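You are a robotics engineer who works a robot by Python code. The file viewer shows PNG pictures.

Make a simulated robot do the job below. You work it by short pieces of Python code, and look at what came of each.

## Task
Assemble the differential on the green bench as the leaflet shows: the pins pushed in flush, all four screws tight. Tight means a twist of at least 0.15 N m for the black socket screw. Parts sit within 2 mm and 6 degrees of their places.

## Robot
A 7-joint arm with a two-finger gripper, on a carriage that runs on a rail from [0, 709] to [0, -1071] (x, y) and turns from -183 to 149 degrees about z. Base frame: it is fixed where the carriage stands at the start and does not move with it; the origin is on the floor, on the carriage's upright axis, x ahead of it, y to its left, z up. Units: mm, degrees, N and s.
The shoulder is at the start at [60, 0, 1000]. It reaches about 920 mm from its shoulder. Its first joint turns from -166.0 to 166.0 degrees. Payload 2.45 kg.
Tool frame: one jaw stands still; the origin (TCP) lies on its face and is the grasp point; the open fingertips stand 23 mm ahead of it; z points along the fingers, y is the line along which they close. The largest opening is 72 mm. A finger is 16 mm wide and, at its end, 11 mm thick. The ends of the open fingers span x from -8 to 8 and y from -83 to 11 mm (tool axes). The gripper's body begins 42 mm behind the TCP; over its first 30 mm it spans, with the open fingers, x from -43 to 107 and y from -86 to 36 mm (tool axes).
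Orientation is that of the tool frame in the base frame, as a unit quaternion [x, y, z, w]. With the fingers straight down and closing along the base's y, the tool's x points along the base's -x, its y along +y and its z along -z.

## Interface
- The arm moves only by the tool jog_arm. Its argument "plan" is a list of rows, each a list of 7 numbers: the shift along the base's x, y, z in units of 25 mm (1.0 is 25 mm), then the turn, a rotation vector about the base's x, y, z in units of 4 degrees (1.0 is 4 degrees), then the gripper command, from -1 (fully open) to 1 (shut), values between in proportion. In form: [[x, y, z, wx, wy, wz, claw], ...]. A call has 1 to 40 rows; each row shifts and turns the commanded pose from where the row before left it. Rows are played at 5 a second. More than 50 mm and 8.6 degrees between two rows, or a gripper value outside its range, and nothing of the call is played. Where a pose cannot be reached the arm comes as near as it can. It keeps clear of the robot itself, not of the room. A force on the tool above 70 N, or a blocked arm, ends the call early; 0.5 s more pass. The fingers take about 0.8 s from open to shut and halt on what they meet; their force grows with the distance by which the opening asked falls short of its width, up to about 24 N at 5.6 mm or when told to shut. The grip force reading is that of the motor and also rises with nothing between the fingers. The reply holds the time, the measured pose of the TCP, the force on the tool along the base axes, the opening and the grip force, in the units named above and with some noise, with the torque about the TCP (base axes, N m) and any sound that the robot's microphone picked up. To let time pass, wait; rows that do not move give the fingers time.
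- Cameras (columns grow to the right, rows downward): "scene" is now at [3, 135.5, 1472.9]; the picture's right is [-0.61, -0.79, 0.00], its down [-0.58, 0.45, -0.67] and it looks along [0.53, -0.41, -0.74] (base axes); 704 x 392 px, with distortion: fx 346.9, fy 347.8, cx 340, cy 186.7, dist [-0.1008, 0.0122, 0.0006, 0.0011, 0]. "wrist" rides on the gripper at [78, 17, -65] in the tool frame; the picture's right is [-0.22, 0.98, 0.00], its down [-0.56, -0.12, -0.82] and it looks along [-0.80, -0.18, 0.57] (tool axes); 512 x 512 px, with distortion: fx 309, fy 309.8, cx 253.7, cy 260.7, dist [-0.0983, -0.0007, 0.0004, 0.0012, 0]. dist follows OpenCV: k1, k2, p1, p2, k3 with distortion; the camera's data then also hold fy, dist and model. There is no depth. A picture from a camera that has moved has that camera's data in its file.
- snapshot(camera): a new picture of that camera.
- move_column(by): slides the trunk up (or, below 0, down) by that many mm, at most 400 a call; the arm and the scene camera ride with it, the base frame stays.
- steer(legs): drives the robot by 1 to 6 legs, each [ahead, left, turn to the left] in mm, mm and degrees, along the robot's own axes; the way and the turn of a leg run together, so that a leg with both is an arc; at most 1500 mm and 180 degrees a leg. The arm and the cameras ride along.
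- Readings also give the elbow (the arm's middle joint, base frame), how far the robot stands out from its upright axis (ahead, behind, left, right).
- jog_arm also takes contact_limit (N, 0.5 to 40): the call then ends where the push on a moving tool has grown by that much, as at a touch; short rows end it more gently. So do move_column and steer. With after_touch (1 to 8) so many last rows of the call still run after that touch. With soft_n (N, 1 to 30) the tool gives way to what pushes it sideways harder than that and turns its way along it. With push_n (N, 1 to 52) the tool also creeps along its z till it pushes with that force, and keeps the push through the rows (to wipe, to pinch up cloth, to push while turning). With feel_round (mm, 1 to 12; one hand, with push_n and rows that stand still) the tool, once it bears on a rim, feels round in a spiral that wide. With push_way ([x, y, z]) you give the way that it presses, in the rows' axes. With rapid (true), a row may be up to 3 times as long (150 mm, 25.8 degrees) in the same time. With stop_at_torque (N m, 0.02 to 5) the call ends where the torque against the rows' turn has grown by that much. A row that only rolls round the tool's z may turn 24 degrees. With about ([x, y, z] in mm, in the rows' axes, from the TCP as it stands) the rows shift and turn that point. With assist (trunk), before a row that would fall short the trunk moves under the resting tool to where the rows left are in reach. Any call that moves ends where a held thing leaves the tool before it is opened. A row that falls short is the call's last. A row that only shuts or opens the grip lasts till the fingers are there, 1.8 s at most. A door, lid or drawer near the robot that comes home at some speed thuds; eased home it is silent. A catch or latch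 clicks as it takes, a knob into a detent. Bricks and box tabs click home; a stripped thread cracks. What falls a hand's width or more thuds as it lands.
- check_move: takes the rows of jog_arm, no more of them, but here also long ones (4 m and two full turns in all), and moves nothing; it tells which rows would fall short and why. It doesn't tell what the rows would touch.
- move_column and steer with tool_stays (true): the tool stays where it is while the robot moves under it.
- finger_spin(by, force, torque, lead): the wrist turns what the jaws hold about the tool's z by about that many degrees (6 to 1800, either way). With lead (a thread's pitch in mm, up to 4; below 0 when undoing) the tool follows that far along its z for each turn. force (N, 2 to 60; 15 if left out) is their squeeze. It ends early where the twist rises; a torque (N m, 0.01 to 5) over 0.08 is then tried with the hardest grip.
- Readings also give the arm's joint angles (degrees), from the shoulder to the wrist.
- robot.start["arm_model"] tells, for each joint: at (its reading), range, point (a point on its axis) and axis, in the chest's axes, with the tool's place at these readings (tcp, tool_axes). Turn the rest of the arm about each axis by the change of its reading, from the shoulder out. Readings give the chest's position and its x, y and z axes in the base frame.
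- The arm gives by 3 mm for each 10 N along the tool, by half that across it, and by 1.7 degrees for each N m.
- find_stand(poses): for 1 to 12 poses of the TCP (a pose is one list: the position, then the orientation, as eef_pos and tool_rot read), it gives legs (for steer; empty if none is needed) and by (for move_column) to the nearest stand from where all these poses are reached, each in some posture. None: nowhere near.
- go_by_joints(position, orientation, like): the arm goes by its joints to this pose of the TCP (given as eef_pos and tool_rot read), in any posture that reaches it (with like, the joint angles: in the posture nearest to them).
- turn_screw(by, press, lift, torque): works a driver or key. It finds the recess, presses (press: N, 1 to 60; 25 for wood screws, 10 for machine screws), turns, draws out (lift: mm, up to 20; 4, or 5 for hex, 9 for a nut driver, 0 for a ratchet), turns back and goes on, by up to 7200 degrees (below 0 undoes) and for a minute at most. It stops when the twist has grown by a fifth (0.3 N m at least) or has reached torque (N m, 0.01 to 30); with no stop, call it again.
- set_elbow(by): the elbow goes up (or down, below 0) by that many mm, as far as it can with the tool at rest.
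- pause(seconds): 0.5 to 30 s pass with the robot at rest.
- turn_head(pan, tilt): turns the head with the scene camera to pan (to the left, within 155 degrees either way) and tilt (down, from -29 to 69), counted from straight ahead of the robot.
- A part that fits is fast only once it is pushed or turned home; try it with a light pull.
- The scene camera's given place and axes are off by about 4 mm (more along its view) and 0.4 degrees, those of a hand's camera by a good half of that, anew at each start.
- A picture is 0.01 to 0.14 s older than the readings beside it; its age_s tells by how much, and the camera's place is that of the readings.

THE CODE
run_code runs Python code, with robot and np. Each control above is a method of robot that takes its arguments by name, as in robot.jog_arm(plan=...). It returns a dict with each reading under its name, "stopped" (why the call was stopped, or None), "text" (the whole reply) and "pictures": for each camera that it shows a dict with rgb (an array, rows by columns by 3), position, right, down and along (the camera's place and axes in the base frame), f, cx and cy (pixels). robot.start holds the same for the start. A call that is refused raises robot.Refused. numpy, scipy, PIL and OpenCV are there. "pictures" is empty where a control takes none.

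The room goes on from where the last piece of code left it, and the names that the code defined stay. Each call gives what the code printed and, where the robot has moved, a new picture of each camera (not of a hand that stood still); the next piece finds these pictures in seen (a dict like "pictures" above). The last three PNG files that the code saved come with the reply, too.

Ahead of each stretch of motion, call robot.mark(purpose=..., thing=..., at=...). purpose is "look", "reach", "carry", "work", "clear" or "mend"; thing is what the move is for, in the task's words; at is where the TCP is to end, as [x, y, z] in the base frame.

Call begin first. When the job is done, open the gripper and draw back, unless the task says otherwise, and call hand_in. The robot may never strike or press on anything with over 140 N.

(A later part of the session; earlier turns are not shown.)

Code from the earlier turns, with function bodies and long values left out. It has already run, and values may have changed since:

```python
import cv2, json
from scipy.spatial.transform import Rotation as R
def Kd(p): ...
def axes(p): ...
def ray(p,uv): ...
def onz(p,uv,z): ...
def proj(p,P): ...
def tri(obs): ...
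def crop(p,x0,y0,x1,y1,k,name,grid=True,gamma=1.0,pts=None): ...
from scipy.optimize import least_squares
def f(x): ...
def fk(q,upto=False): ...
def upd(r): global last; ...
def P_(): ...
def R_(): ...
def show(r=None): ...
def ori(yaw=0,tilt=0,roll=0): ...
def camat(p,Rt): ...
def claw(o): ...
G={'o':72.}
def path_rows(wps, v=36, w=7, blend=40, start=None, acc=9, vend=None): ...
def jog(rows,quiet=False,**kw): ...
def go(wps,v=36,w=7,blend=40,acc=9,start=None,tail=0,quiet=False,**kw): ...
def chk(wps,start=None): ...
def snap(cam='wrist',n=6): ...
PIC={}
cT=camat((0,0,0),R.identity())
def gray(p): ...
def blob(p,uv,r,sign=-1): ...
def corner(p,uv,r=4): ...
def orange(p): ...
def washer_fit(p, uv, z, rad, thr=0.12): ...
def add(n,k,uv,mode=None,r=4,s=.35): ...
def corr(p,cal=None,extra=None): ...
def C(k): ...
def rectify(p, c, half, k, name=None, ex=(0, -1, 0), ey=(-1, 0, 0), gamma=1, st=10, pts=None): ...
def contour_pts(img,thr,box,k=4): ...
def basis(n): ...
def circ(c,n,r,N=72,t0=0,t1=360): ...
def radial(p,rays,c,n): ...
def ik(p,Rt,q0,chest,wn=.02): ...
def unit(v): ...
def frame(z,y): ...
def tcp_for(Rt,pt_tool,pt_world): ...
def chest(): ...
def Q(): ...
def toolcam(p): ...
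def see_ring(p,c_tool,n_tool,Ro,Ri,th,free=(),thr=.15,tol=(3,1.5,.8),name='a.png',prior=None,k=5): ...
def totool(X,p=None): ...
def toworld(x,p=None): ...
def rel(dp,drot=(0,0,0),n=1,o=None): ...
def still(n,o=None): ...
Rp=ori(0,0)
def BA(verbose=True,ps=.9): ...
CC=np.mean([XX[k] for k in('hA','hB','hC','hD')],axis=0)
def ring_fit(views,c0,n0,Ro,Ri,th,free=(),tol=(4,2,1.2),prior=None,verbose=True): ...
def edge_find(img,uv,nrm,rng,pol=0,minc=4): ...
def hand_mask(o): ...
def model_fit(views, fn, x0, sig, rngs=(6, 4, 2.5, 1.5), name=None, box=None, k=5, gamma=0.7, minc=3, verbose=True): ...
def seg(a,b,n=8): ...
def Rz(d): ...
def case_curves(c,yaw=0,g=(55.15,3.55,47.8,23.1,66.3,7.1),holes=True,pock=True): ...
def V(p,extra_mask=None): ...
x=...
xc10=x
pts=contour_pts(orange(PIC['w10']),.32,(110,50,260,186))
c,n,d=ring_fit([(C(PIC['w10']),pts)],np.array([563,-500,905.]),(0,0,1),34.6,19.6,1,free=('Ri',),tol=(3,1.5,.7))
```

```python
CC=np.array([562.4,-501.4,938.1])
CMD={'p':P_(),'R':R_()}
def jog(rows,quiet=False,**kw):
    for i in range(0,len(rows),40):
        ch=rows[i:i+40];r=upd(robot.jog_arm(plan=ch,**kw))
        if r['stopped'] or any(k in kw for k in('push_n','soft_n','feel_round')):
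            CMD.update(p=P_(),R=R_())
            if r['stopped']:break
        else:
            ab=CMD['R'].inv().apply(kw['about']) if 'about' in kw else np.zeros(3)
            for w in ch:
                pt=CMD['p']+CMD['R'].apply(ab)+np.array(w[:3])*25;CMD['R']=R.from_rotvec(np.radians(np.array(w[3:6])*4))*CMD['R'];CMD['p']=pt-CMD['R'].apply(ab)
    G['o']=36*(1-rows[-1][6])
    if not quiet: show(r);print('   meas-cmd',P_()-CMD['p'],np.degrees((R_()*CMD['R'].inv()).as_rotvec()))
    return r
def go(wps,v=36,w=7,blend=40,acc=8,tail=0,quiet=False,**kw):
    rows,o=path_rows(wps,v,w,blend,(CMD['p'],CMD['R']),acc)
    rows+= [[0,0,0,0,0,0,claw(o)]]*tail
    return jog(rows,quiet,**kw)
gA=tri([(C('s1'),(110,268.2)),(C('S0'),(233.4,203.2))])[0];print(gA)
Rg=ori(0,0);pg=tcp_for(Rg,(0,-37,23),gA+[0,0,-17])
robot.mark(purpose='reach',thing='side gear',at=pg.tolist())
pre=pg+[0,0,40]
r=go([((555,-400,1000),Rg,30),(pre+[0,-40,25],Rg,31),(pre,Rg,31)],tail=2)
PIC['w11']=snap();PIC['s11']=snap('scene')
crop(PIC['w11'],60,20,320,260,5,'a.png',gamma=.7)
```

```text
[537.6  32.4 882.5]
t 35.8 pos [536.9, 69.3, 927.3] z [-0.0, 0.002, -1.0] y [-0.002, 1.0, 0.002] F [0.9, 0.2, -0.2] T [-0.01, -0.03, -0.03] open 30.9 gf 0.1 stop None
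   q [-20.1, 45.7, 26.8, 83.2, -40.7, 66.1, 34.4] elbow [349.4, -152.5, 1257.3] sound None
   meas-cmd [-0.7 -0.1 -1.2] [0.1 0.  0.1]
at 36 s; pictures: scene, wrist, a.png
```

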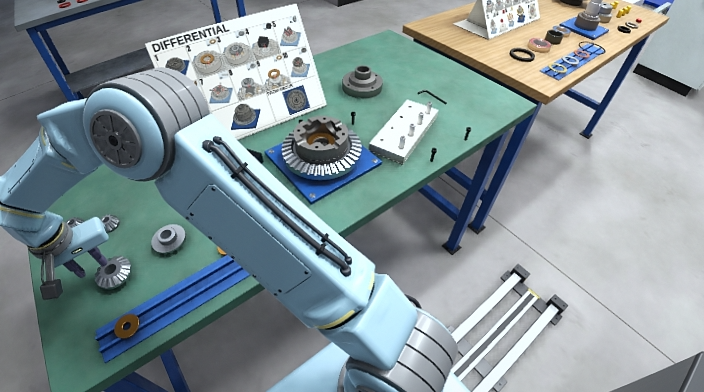

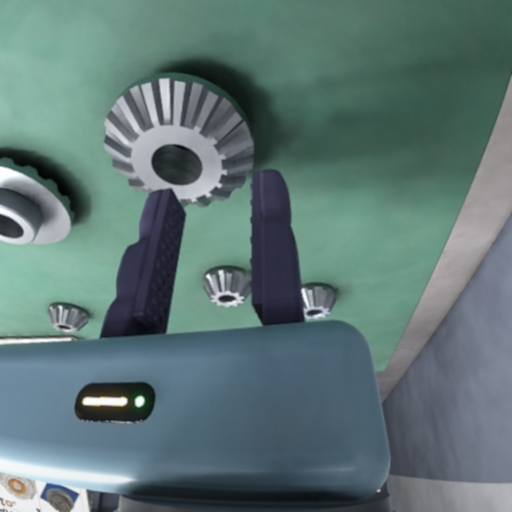

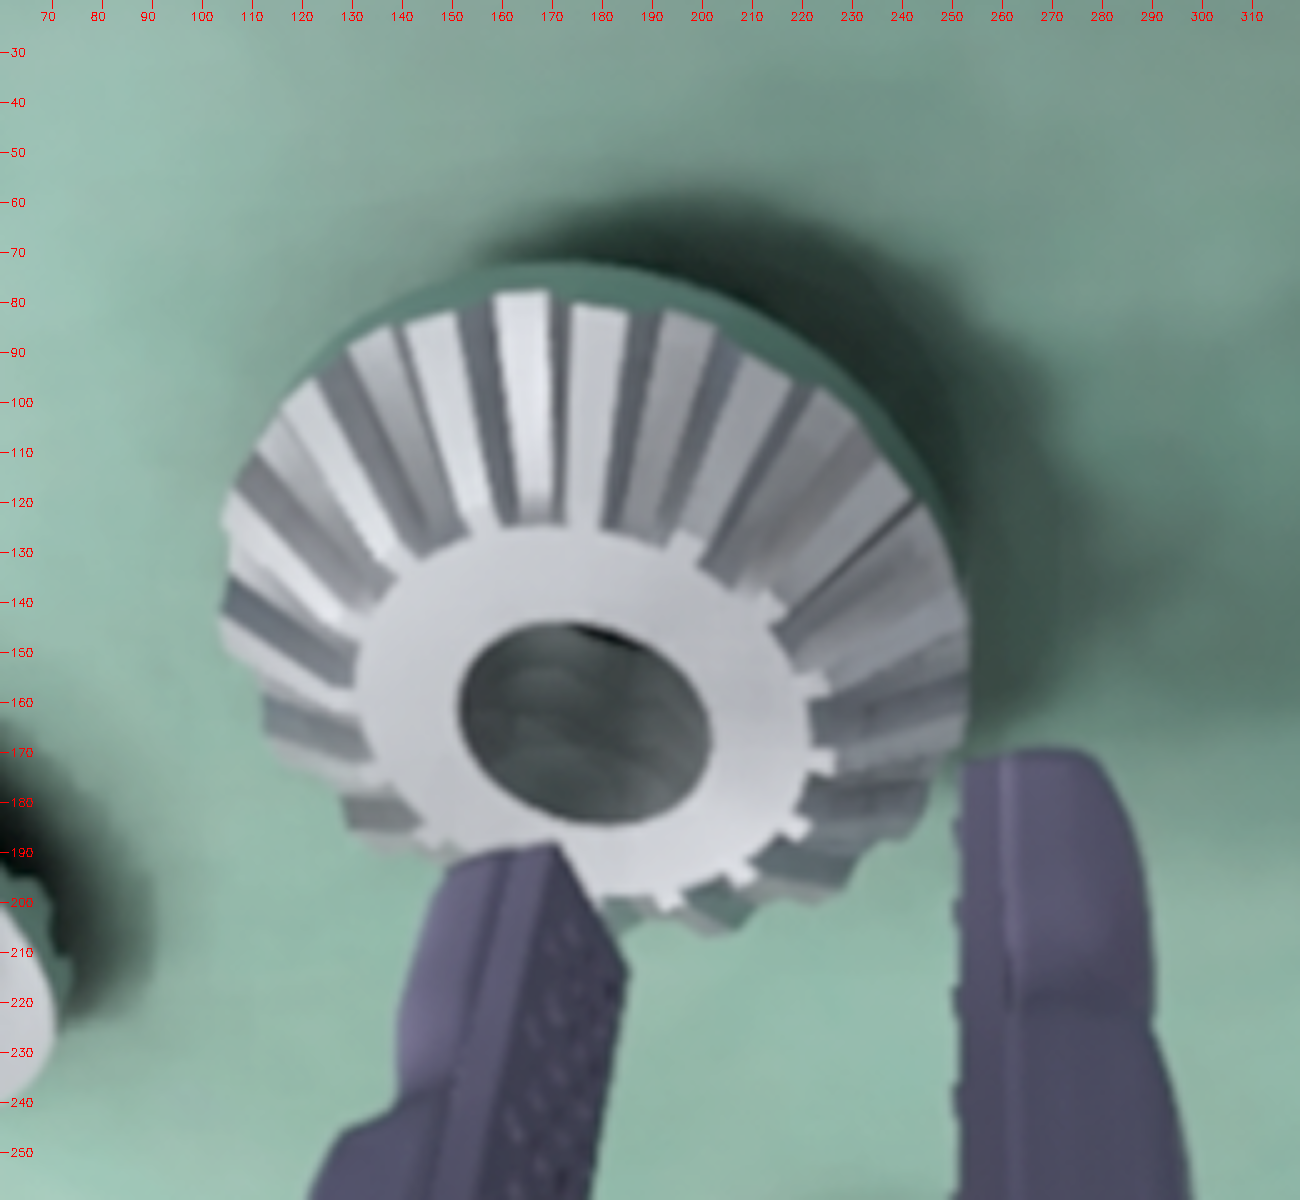

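```python
q=V(PIC['w11']);Z=np.array([0,0,1.])
xb=model_fit([q,C('s1'),C('S0')],lambda x,p:[(circ(x[:3],Z,x[3],40),0)],[*gA,12],[3,3,3,2],rngs=(3,2,1.5))
xb=model_fit([q],lambda x,p:[(circ(x[:3],Z,x[3],40),0)],[*gA,12],[2,2,1,2],rngs=(5,3,2,1.5))
def arc(c,r,t0,t1,N=20):
    t=np.radians(np.linspace(t0,t1,N));return np.array(c,float)+r*np.c_[np.cos(t),np.sin(t),0*t]
xr=model_fit([q],lambda x,p:[(arc([xb[0],xb[1],x[0]],x[1],85,215,40),0)],[864,35],[3,2],rngs=(5,3,2,1.5))
crop(q,90,50,270,220,7,'a.png',gamma=.7,pts=proj(q,np.vstack([circ(xb[:3],Z,xb[3]),circ([xb[0],xb[1],xr[0]],Z,xr[1]),circ([xb[0],xb[1],xr[0]+4],Z,xr[1])])))
crop(q,190,250,350,330,8,'b.png',gamma=.8)
print(totool(xb[:3]))
```

```text
fit [535.79, 33.17, 882.13, 11.24] sd [0.38, 0.25, 0.54, 0.08] med px 0.34 n 118
fit [535.77, 33.17, 882.05, 11.24] sd [0.64, 0.43, 0.92, 0.11] med px 0.07 n 39
fit [865.84, 34.1] sd [0.54, 0.2] med px 0.12 n 38
[  1.2 -36.2  45.2]
at 36 s; pictures: a.png, b.png
```

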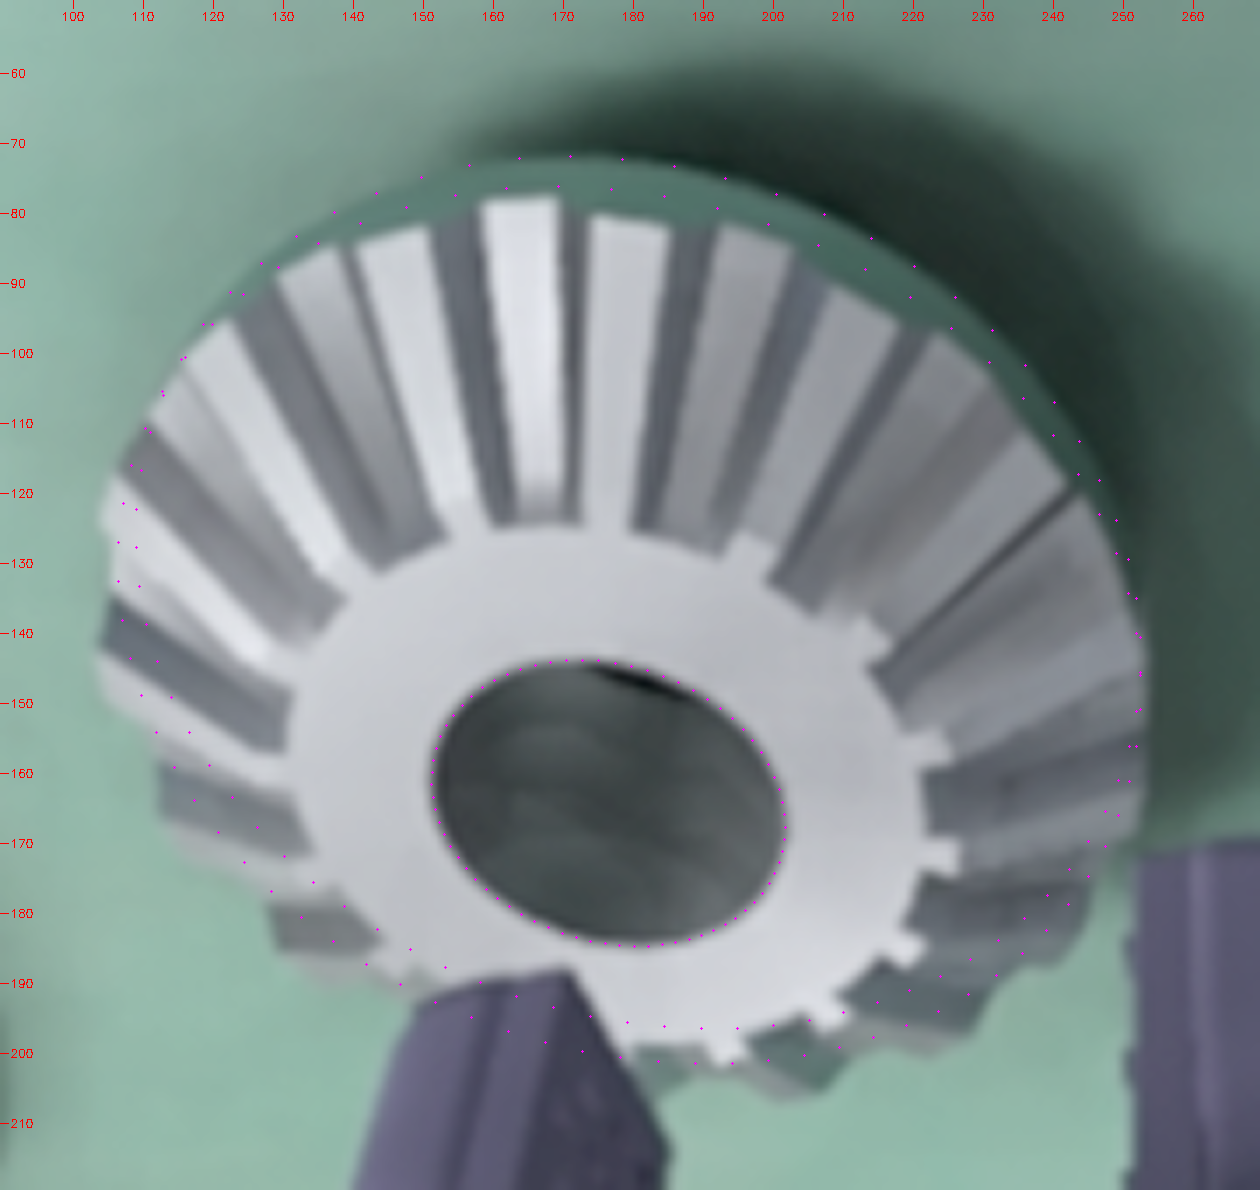

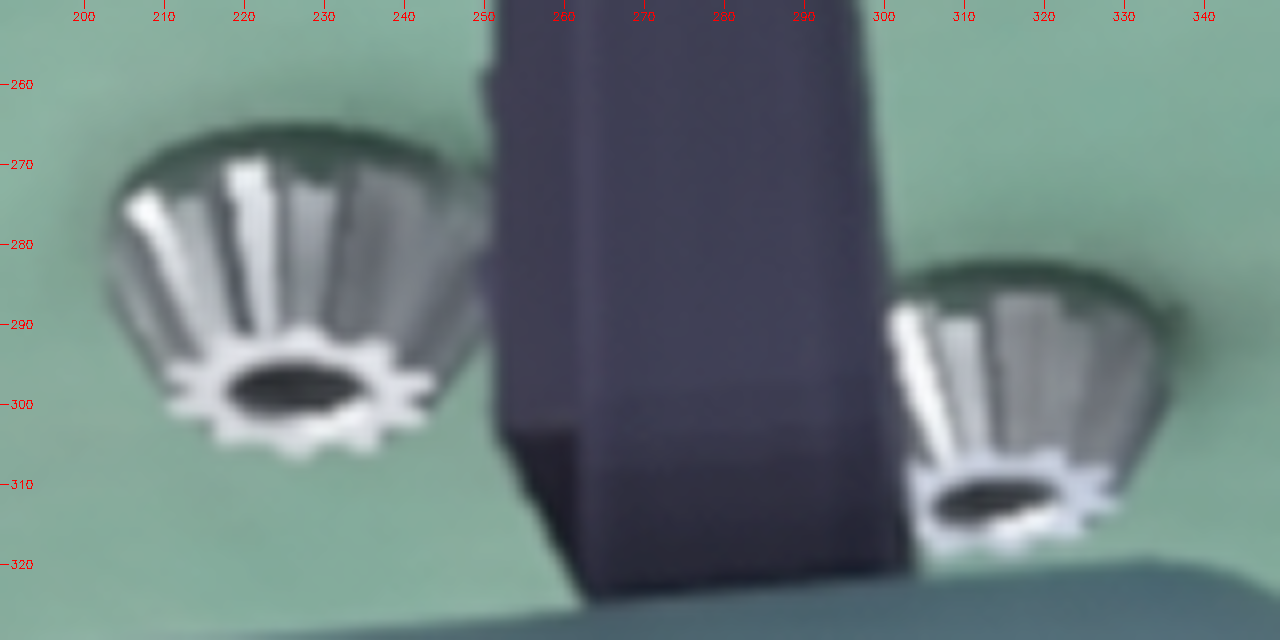

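```python
sh=R_().apply([1.2,.4,0]);dz=889-P_()[2]
r=jog(rel(sh+[0,0,-16],n=3)+rel((0,0,dz+16),n=7)+still(1),contact_limit=3)
PIC['w12']=snap()
crop(PIC['w12'],60,80,320,300,5,'a.png',gamma=.7)
```

```text
t 38.2 pos [535.3, 69.1, 890.4] z [-0.0, 0.004, -1.0] y [-0.002, 1.0, 0.004] F [0.7, -0.6, 0.4] T [0.01, -0.01, -0.01] open 30.9 gf 0.0 stop None
   q [-20.6, 48.3, 25.7, 85.3, -40.4, 60.7, 37.3] elbow [361.1, -148.7, 1245.2] sound None
   meas-cmd [-1.1 -0.7  0.2] [0.2 0.  0.1]
at 38 s; pictures: scene, wrist, a.png
```

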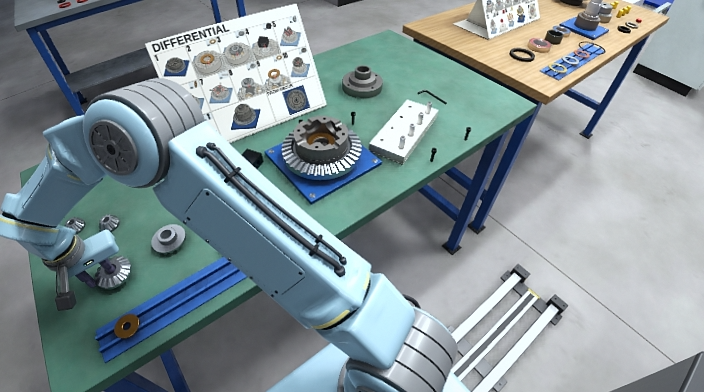

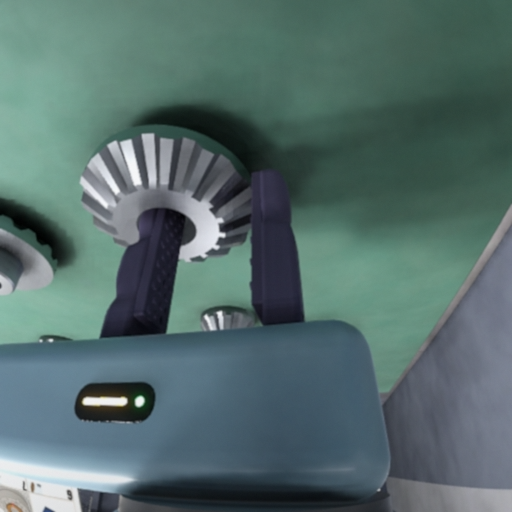

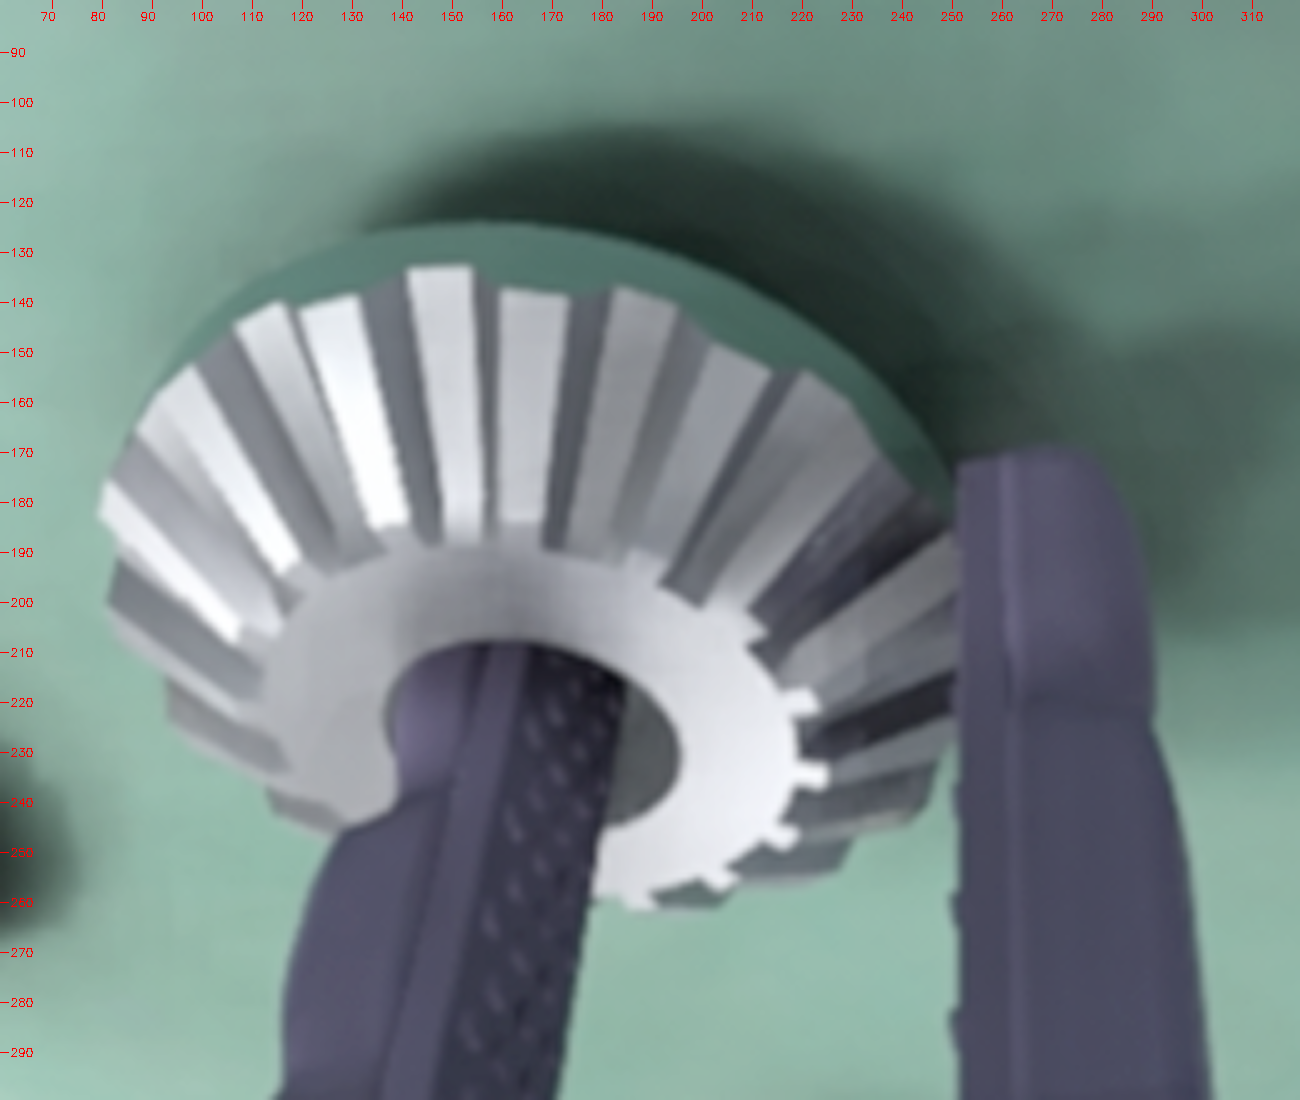

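```python
r=jog(rel((0,0,-1),o=26)+still(3,20.5))
robot.mark(purpose='carry',thing='side gear',at=[562,-467,942])
r=go([(CMD['p']+[0,-3,22],None,None)],v=12,acc=5,tail=1)
PIC['w13']=snap()
def TV(p,extra=None):
    q=toolcam(p);q['mask']=hand_mask(p['open']);return q
def tilt_n(a,b): return unit([a,b,1.])
def sg_curves(x,p):
    n=tilt_n(x[3],x[4]);c=x[:3];a=unit(np.cross([0,1,0],n));b=np.cross(n,a)
    t=np.radians(np.linspace(-50,70,40))
    return [(circ(c,n,11.24,40),0),(c+n*x[5]+34.1*(np.cos(t)[:,None]*a+np.sin(t)[:,None]*b),0)]
x=model_fit([TV(PIC['w13'])],sg_curves,[0,-34,7.3,0,0,16.2],[2,2,2,.05,.05,.3],name='a.png',k=7)
```

```text
t 39.3 pos [536.3, 70.0, 890.2] z [0.002, 0.004, -1.0] y [-0.002, 1.0, 0.004] F [0.7, 0.9, 2.7] T [-0.01, 0.0, 0.0] open 26.4 gf 23.8 stop None
   q [-20.7, 48.4, 25.7, 85.1, -40.5, 60.7, 37.2] elbow [360.5, -142.9, 1245.4] sound None
   meas-cmd [-0.1  0.2  1. ] [ 0.2 -0.1  0.1]
t 40.8 pos [535.5, 67.7, 910.3] z [0.002, -0.002, -1.0] y [-0.002, 1.0, -0.002] F [0.0, -0.8, -4.6] T [0.13, 0.0, 0.0] open 26.4 gf 23.3 stop None
   q [-20.5, 46.5, 25.8, 84.6, -40.2, 63.5, 35.5] elbow [353.1, -149.6, 1256.6] sound None
   meas-cmd [-0.9  0.9 -0.9] [-0.1 -0.1  0.1]
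fit [0.64, -35.42, 5.39, 0.02, -0.02, 16.24] sd [0.44, 0.35, 0.68, 0.01, 0.02, 0.28] med px 0.31 n 32
at 41 s; pictures: scene, wrist, a.png
```

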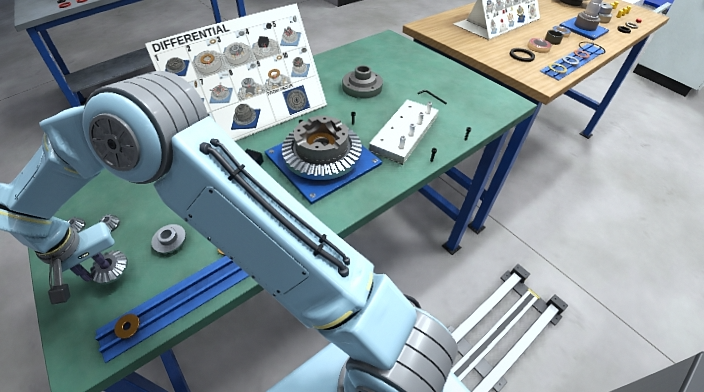

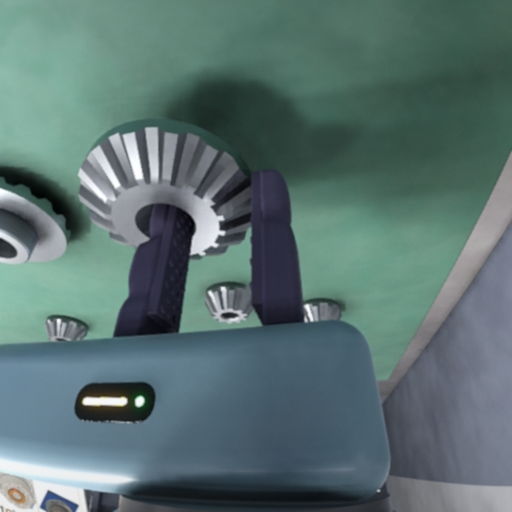

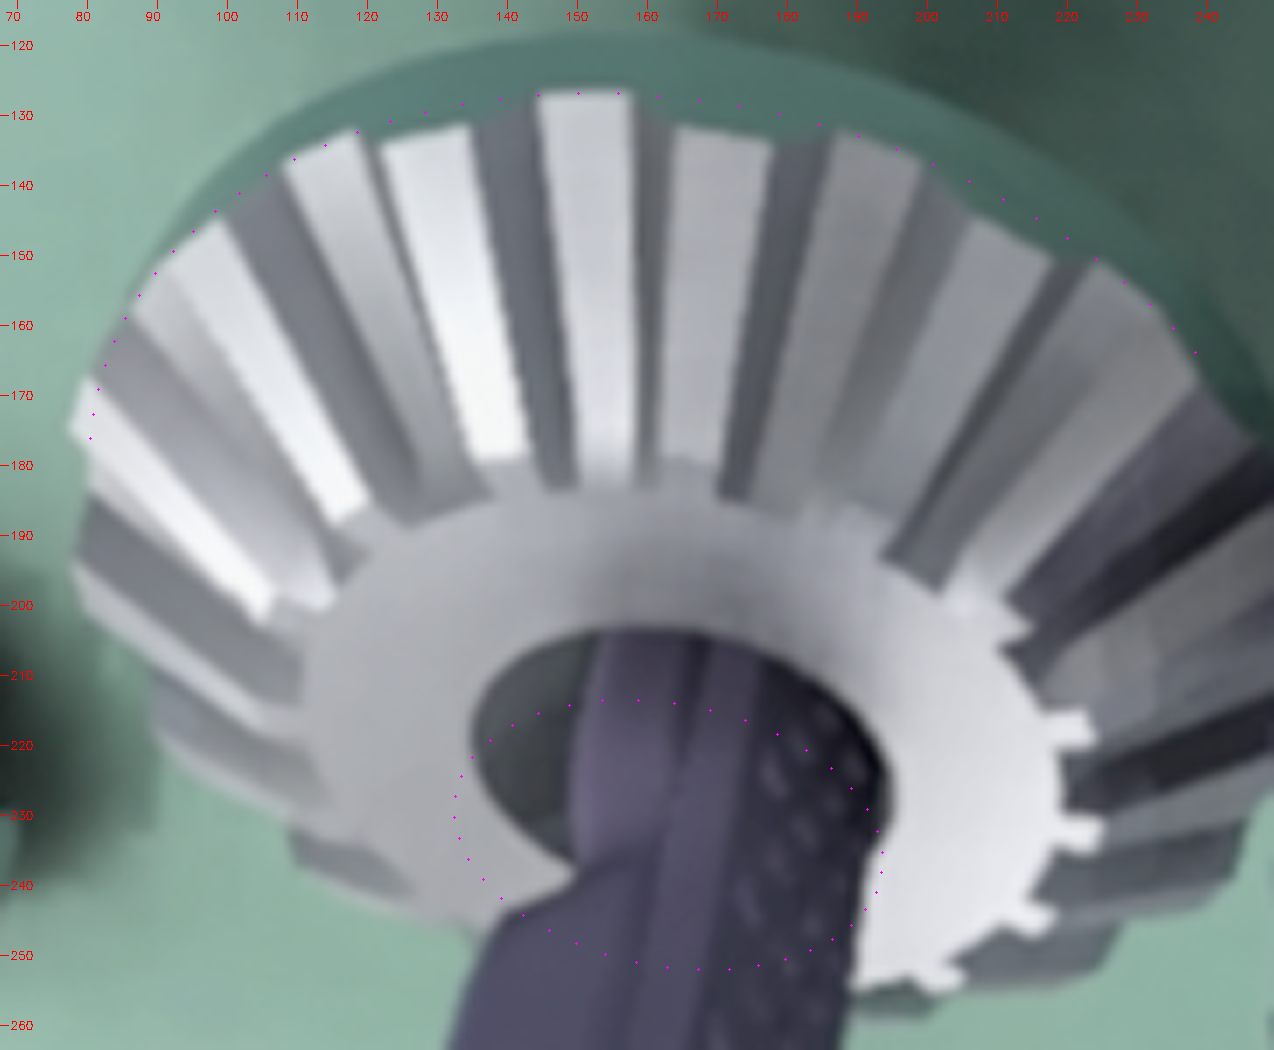

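```python
def sg_curves(x,p):
    n=tilt_n(x[3],x[4]);c=x[:3];a=unit(np.cross([0,1,0],n));b=np.cross(n,a)
    A=lambda c,r,t0,t1,N:c+r*(np.cos(np.radians(np.linspace(t0,t1,N)))[:,None]*a+np.sin(np.radians(np.linspace(t0,t1,N)))[:,None]*b)
    return [(A(c,11.24,-120,100,40),0),(A(c+n*x[5],34.1,-35,70,40),0)]
q=toolcam(PIC['w13'])
x=model_fit([q],sg_curves,[0.5,-35.2,9.5,0,0,16.2],[2,2,2,.05,.05,.3],name='a.png',k=7,rngs=(4,3,2,1.5))
gT=x[:3]+tilt_n(x[3],x[4])*16.2;print('back centre',gT,'hub end',x[:3]+tilt_n(x[3],x[4])*32)
```

```text
fit [1.16, -35.28, 9.91, 0.01, -0.02, 16.13] sd [0.32, 0.28, 0.43, 0.01, 0.01, 0.26] med px 0.09 n 76
back centre [  1.4 -35.5  26.1] hub end [  1.6 -35.8  41.9]
at 41 s; pictures: a.png
```

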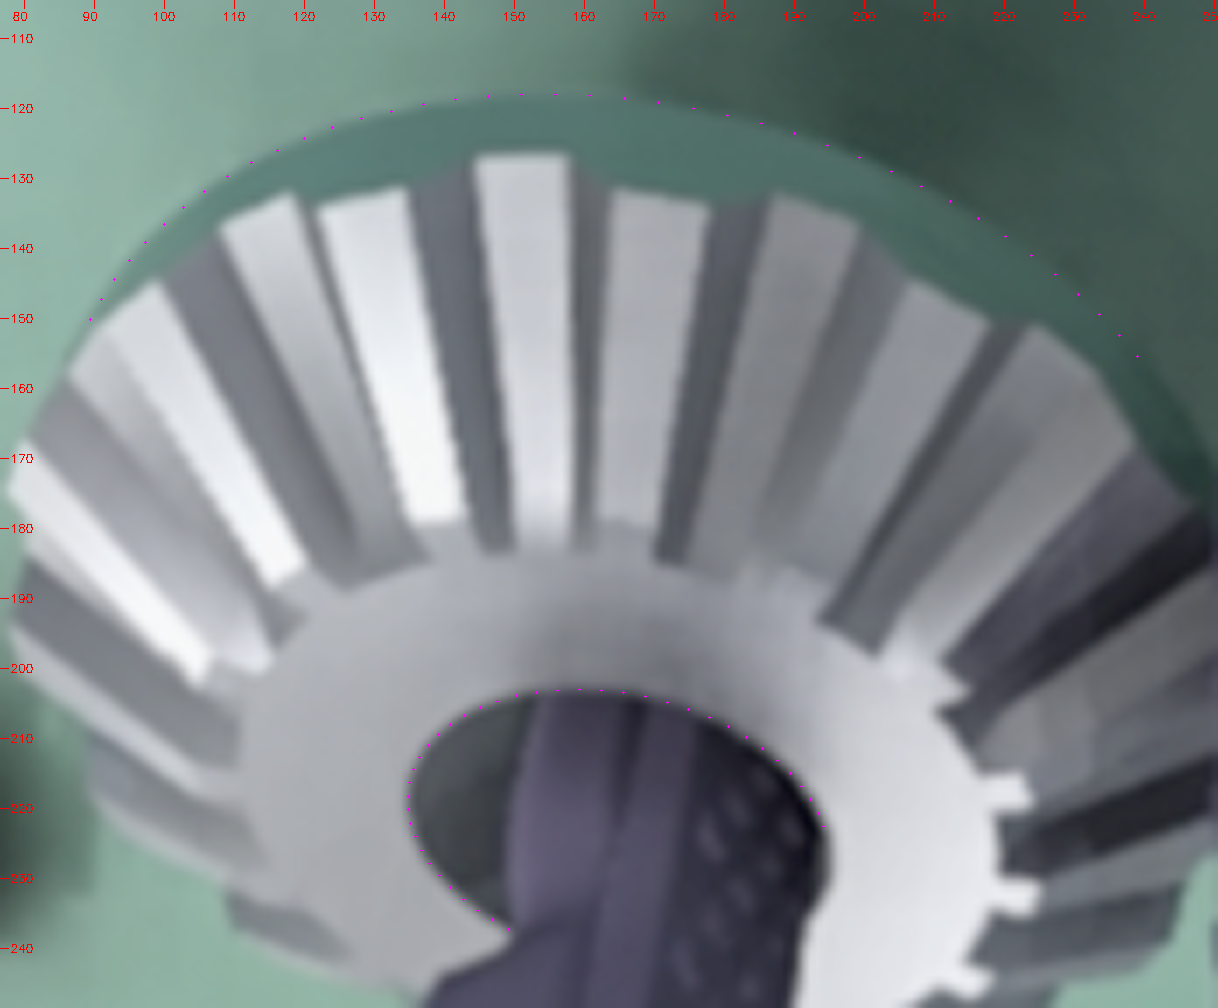

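```python
pp=tcp_for(Rp,(1.3,-35.3,42),CC+[0,0,4])
r=go([((538,-20,1000),Rp,None),(pp+[0,30,28],Rp,None),(pp,Rp,None)],v=30,acc=5,tail=2)
PIC['w14']=snap()
def case_in_tool(p,extra=None,name='b.png',holes=True,pock=True,rngs=(6,4,2.5,1.5)):
    q=V(p,extra);x=model_fit([q],lambda x,p:case_curves(x[:3],x[3],(55.15,3.75,47.75,23.13,66.2,7.1),holes,pock),[*CC,0],[2,2,1.5,.5],name=name,rngs=rngs)
    return x[:3],totool(x[:3],p)
def hullmask(q,P,d=3):
    m=np.zeros((512,512),np.uint8);cv2.fillConvexPoly(m,cv2.convexHull(proj(q,P).round().astype(np.int32)),1);return cv2.dilate(m,np.ones((2*d+1,2*d+1)))>0
q=toolcam(PIC['w14'])
x=model_fit([q],sg_curves,x,[2,2,2,.05,.05,.3],name='a.png',k=7,rngs=(4,3,2,1.5))
gm=hullmask(q,np.vstack([circ(x[:3]+[0,0,16],Z,35),circ(x[:3]+[0,0,10],Z,35),circ(x[:3],Z,24)]))
cw,ct=case_in_tool(PIC['w14'],gm);print(cw,ct,toworld(x[:3]+tilt_n(x[3],x[4])*24))
```

```text
t 46.3 pos [562.7, -466.3, 983.0] z [0.002, -0.002, -1.0] y [-0.002, 1.0, -0.002] F [0.0, 0.5, -3.4] T [0.15, 0.01, 0.03] open 26.4 gf 23.5 stop None
   q [37.8, 34.6, 25.7, 92.8, -35.3, 66.1, -24.6] elbow [274.4, -422.7, 1310.1] sound None
   meas-cmd [-1.  -0.2 -1.1] [-0.1 -0.1  0.1]
fit [1.44, -35.03, 9.63, 0.02, -0.01, 16.01] sd [0.32, 0.28, 0.44, 0.01, 0.01, 0.26] med px 0.15 n 79
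fit [562.31, -501.98, 936.25, 0.03] sd [0.04, 0.05, 0.09, 0.06] med px 0.15 n 146
[ 562.3 -502.   936.3] [  0.6 -35.6  46.8] [ 560.9 -501.7  949.4]
at 46 s; pictures: scene, wrist, a.png, b.png
```

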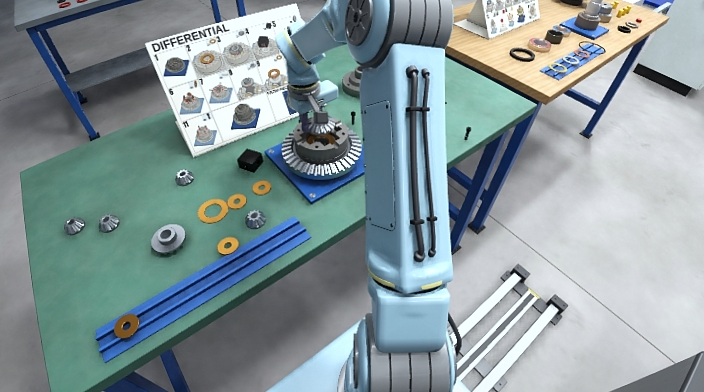

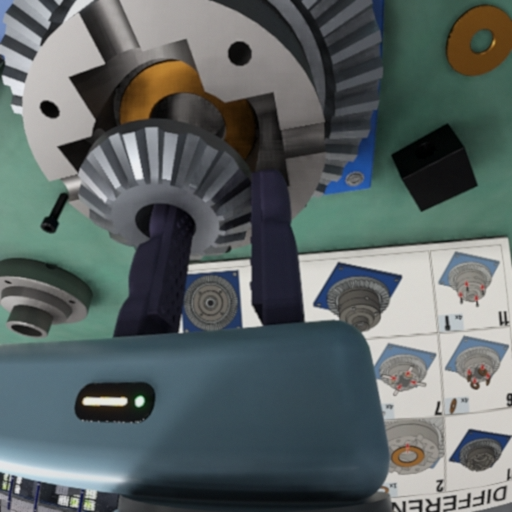

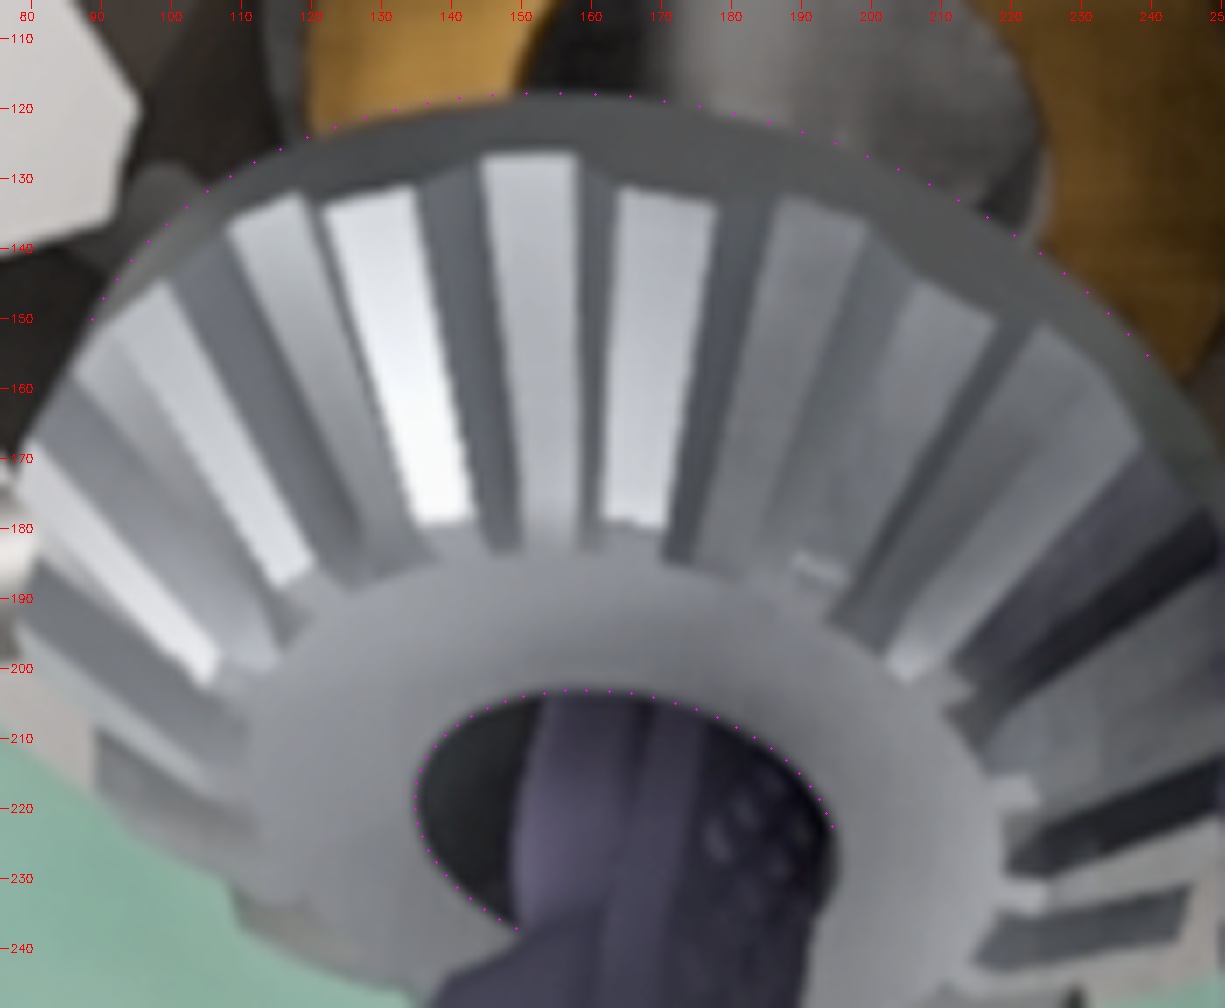

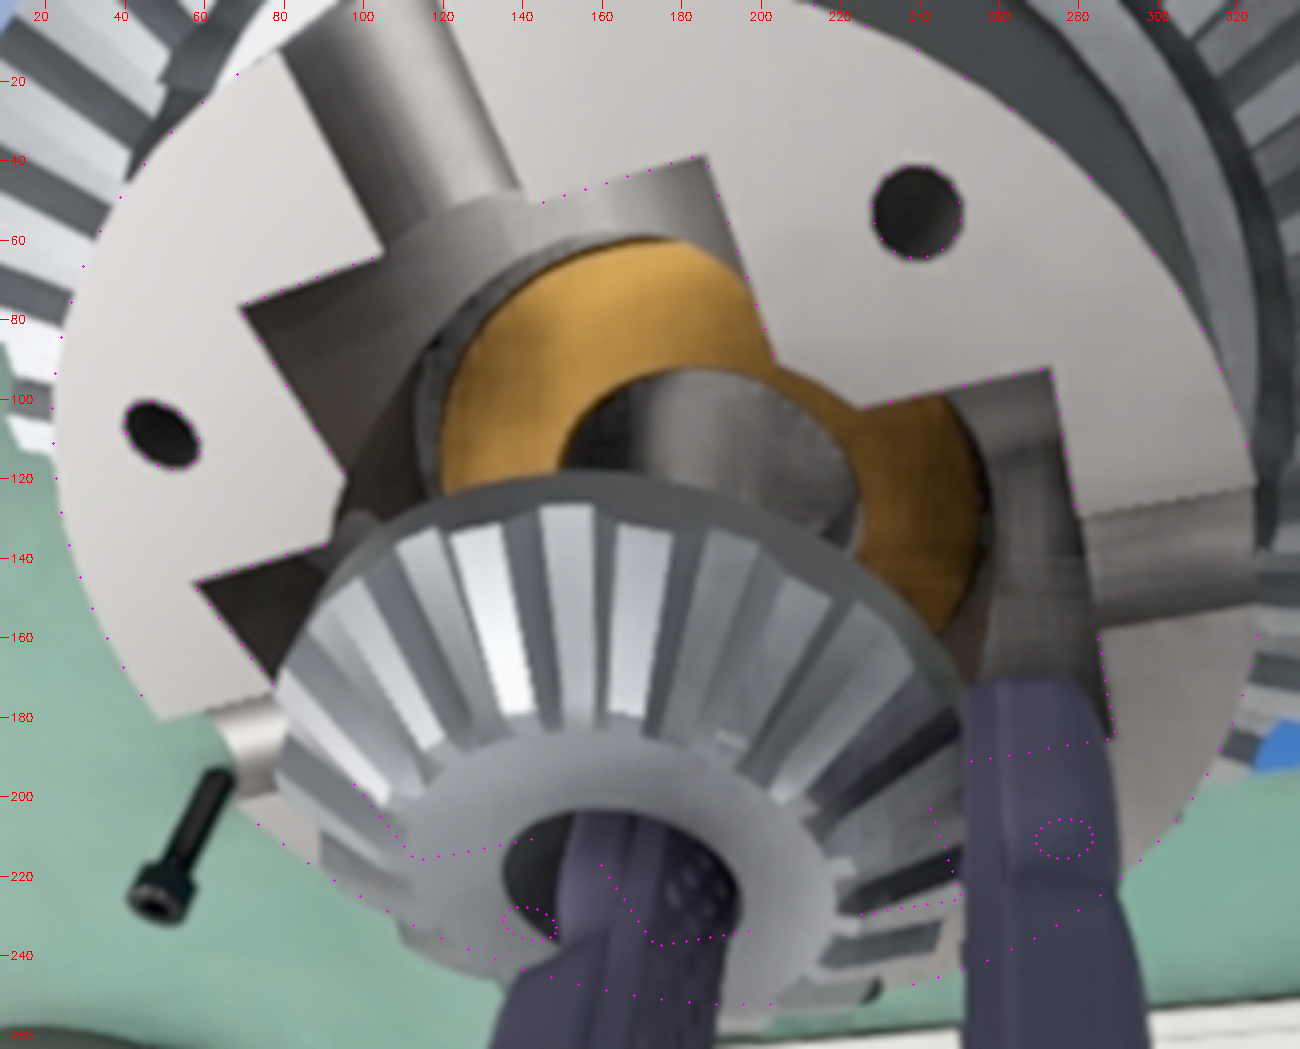

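```python
r=jog(rel((1.5,-.3,-12),n=3)+rel((0,0,-18),n=4)+rel((0,0,-13.5),n=6)+still(2),contact_limit=3)
PIC['w15']=snap()
q=toolcam(PIC['w15'])
x=model_fit([q],sg_curves,x,[2,2,2,.05,.05,.3],name='a.png',k=7,rngs=(4,3,2,1.5))
cw,ct=case_in_tool(PIC['w15'],gm);print(cw,ct,toworld(x[:3]+tilt_n(x[3],x[4])*32)-cw)
```

```text
t 48.0 pos [565.5, -465.5, 966.0] z [0.002, -0.002, -1.0] y [-0.002, 1.0, -0.002] F [0.4, 0.5, -3.3] T [0.11, 0.01, 0.03] open 26.4 gf 23.9 stop stopped in row 6: the force on the tool changed by as much as was asked; the commanded pose now lies on the row's line, as far along as the tool got
   q [37.3, 36.1, 25.1, 93.5, -35.2, 63.6, -23.3] elbow [280.0, -425.3, 1305.6] sound None
   meas-cmd [0. 0. 0.] [0. 0. 0.]
fit [1.5, -34.98, 9.56, 0.02, -0.01, 15.9] sd [0.33, 0.29, 0.44, 0.01, 0.01, 0.26] med px 0.15 n 73
fit [562.04, -502.56, 936.76, -0.07] sd [0.04, 0.04, 0.07, 0.06] med px 0.13 n 160
[ 562.  -502.6  936.8] [  3.6 -37.   29.3] [  1.5   1.6 -12.2]
at 48 s; pictures: scene, wrist, a.png, b.png
```

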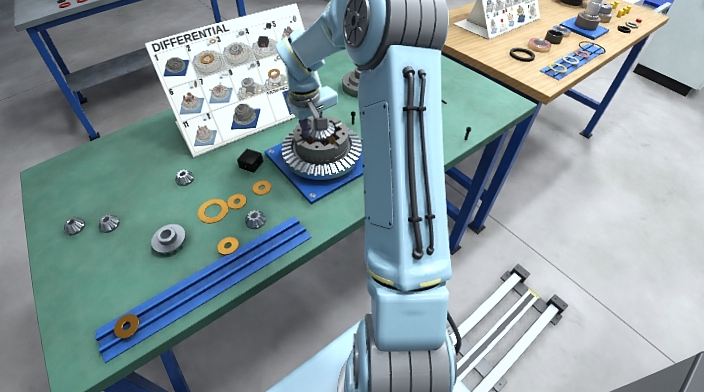

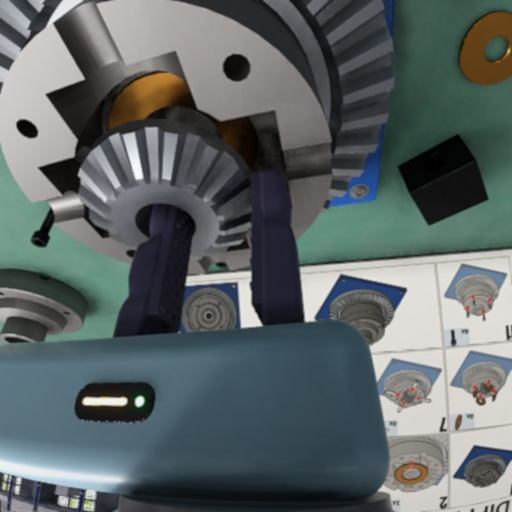

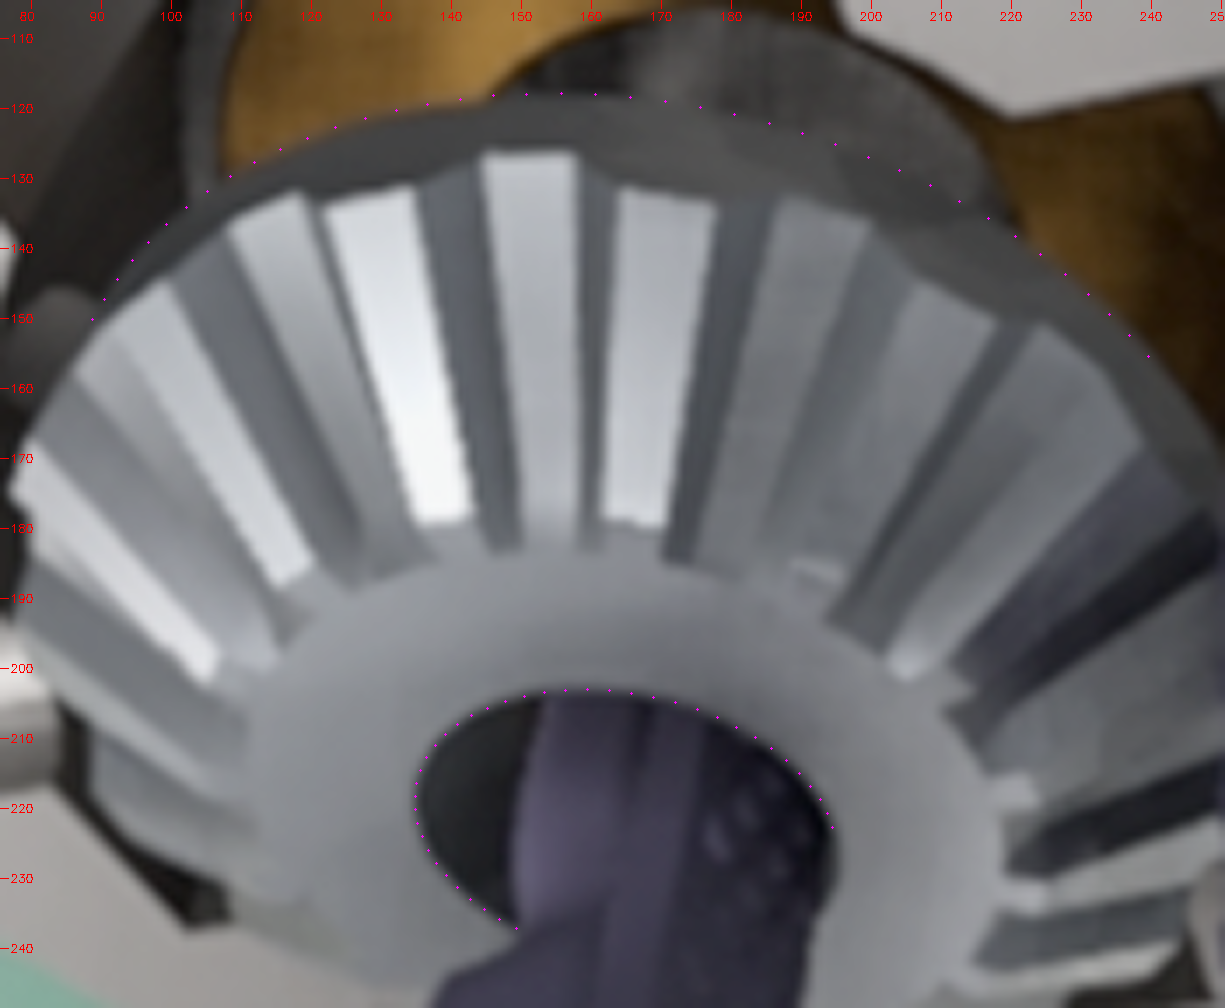

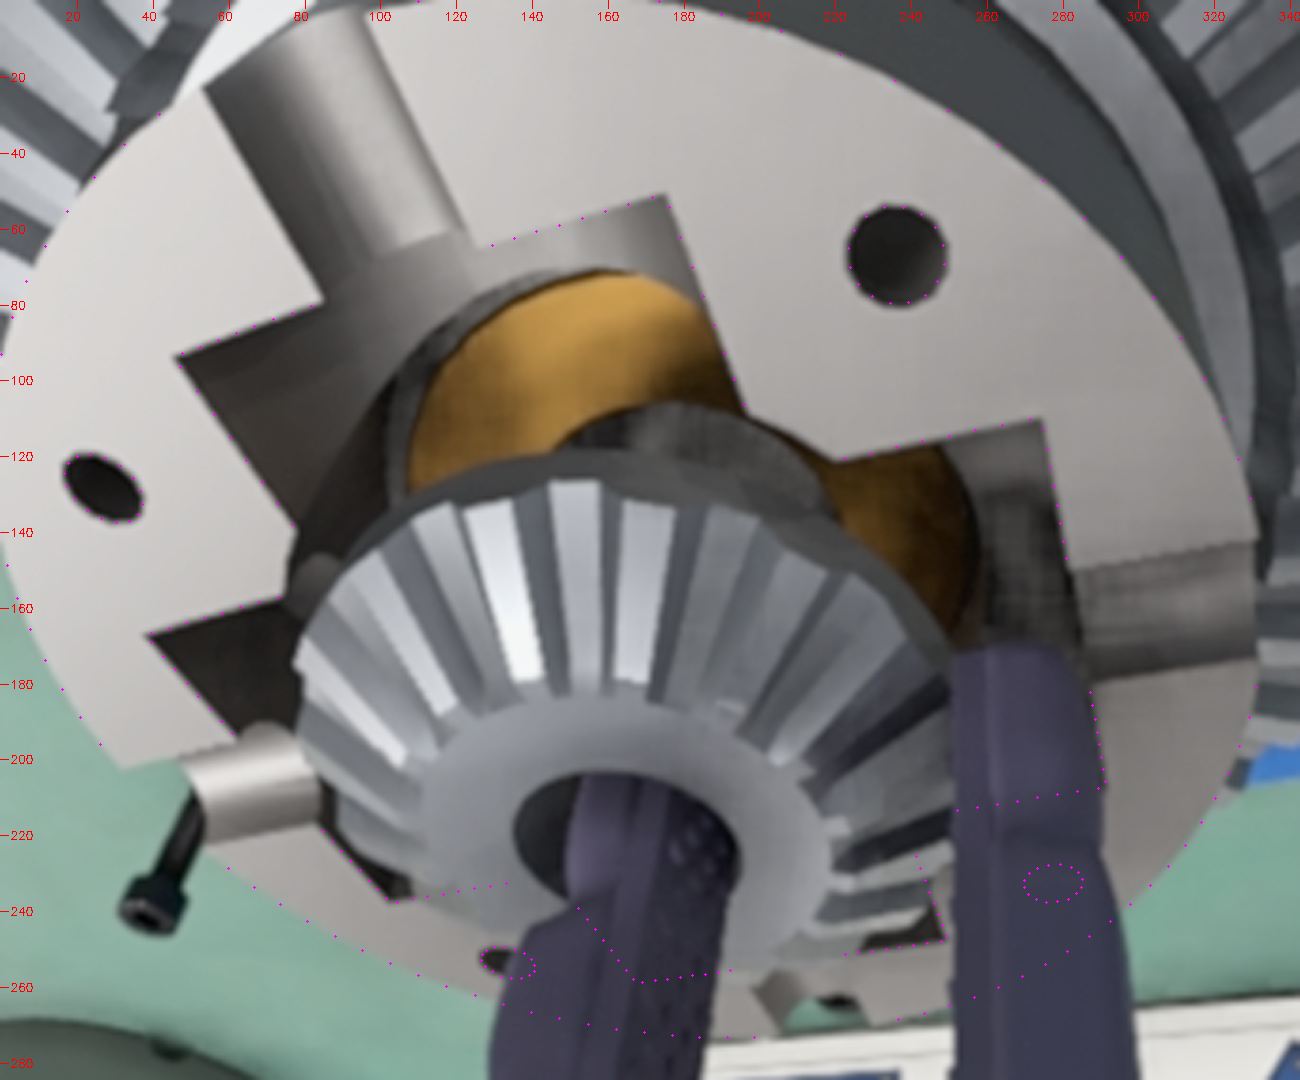

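```python
r=jog(rel((-1.7,-1.6,-1),n=2)+rel((0,0,-12),n=5)+still(1),contact_limit=3)
PIC['w16']=snap()
q=toolcam(PIC['w16'])
x=model_fit([q],sg_curves,x,[2,2,2,.05,.05,.3],name=None,k=7,rngs=(4,3,2,1.5))
cw,ct=case_in_tool(PIC['w16'],gm);print(cw,ct,toworld(x[:3]+tilt_n(x[3],x[4])*32)-cw)
```

```text
t 49.3 pos [564.6, -468.0, 965.5] z [0.002, -0.002, -1.0] y [-0.002, 1.0, -0.002] F [0.8, 0.4, -1.8] T [0.1, -0.06, 0.03] open 26.4 gf 22.6 stop stopped in row 4: the force on the tool changed by as much as was asked; the commanded pose now lies on the row's line, as far along as the tool got
   q [37.5, 35.9, 25.0, 93.8, -35.1, 63.3, -23.3] elbow [281.9, -425.5, 1309.8] sound None
   meas-cmd [0. 0. 0.] [0. 0. 0.]
fit [1.75, -34.76, 9.19, 0.01, -0.01, 15.82] sd [0.32, 0.28, 0.43, 0.01, 0.01, 0.26] med px 0.14 n 76
fit [562.88, -501.17, 937.74, 0.02] sd [0.04, 0.04, 0.06, 0.06] med px 0.17 n 176
[ 562.9 -501.2  937.7] [  1.8 -33.1  27.8] [ -0.3  -2.  -13.4]
at 49 s; pictures: scene, wrist, b.png
```

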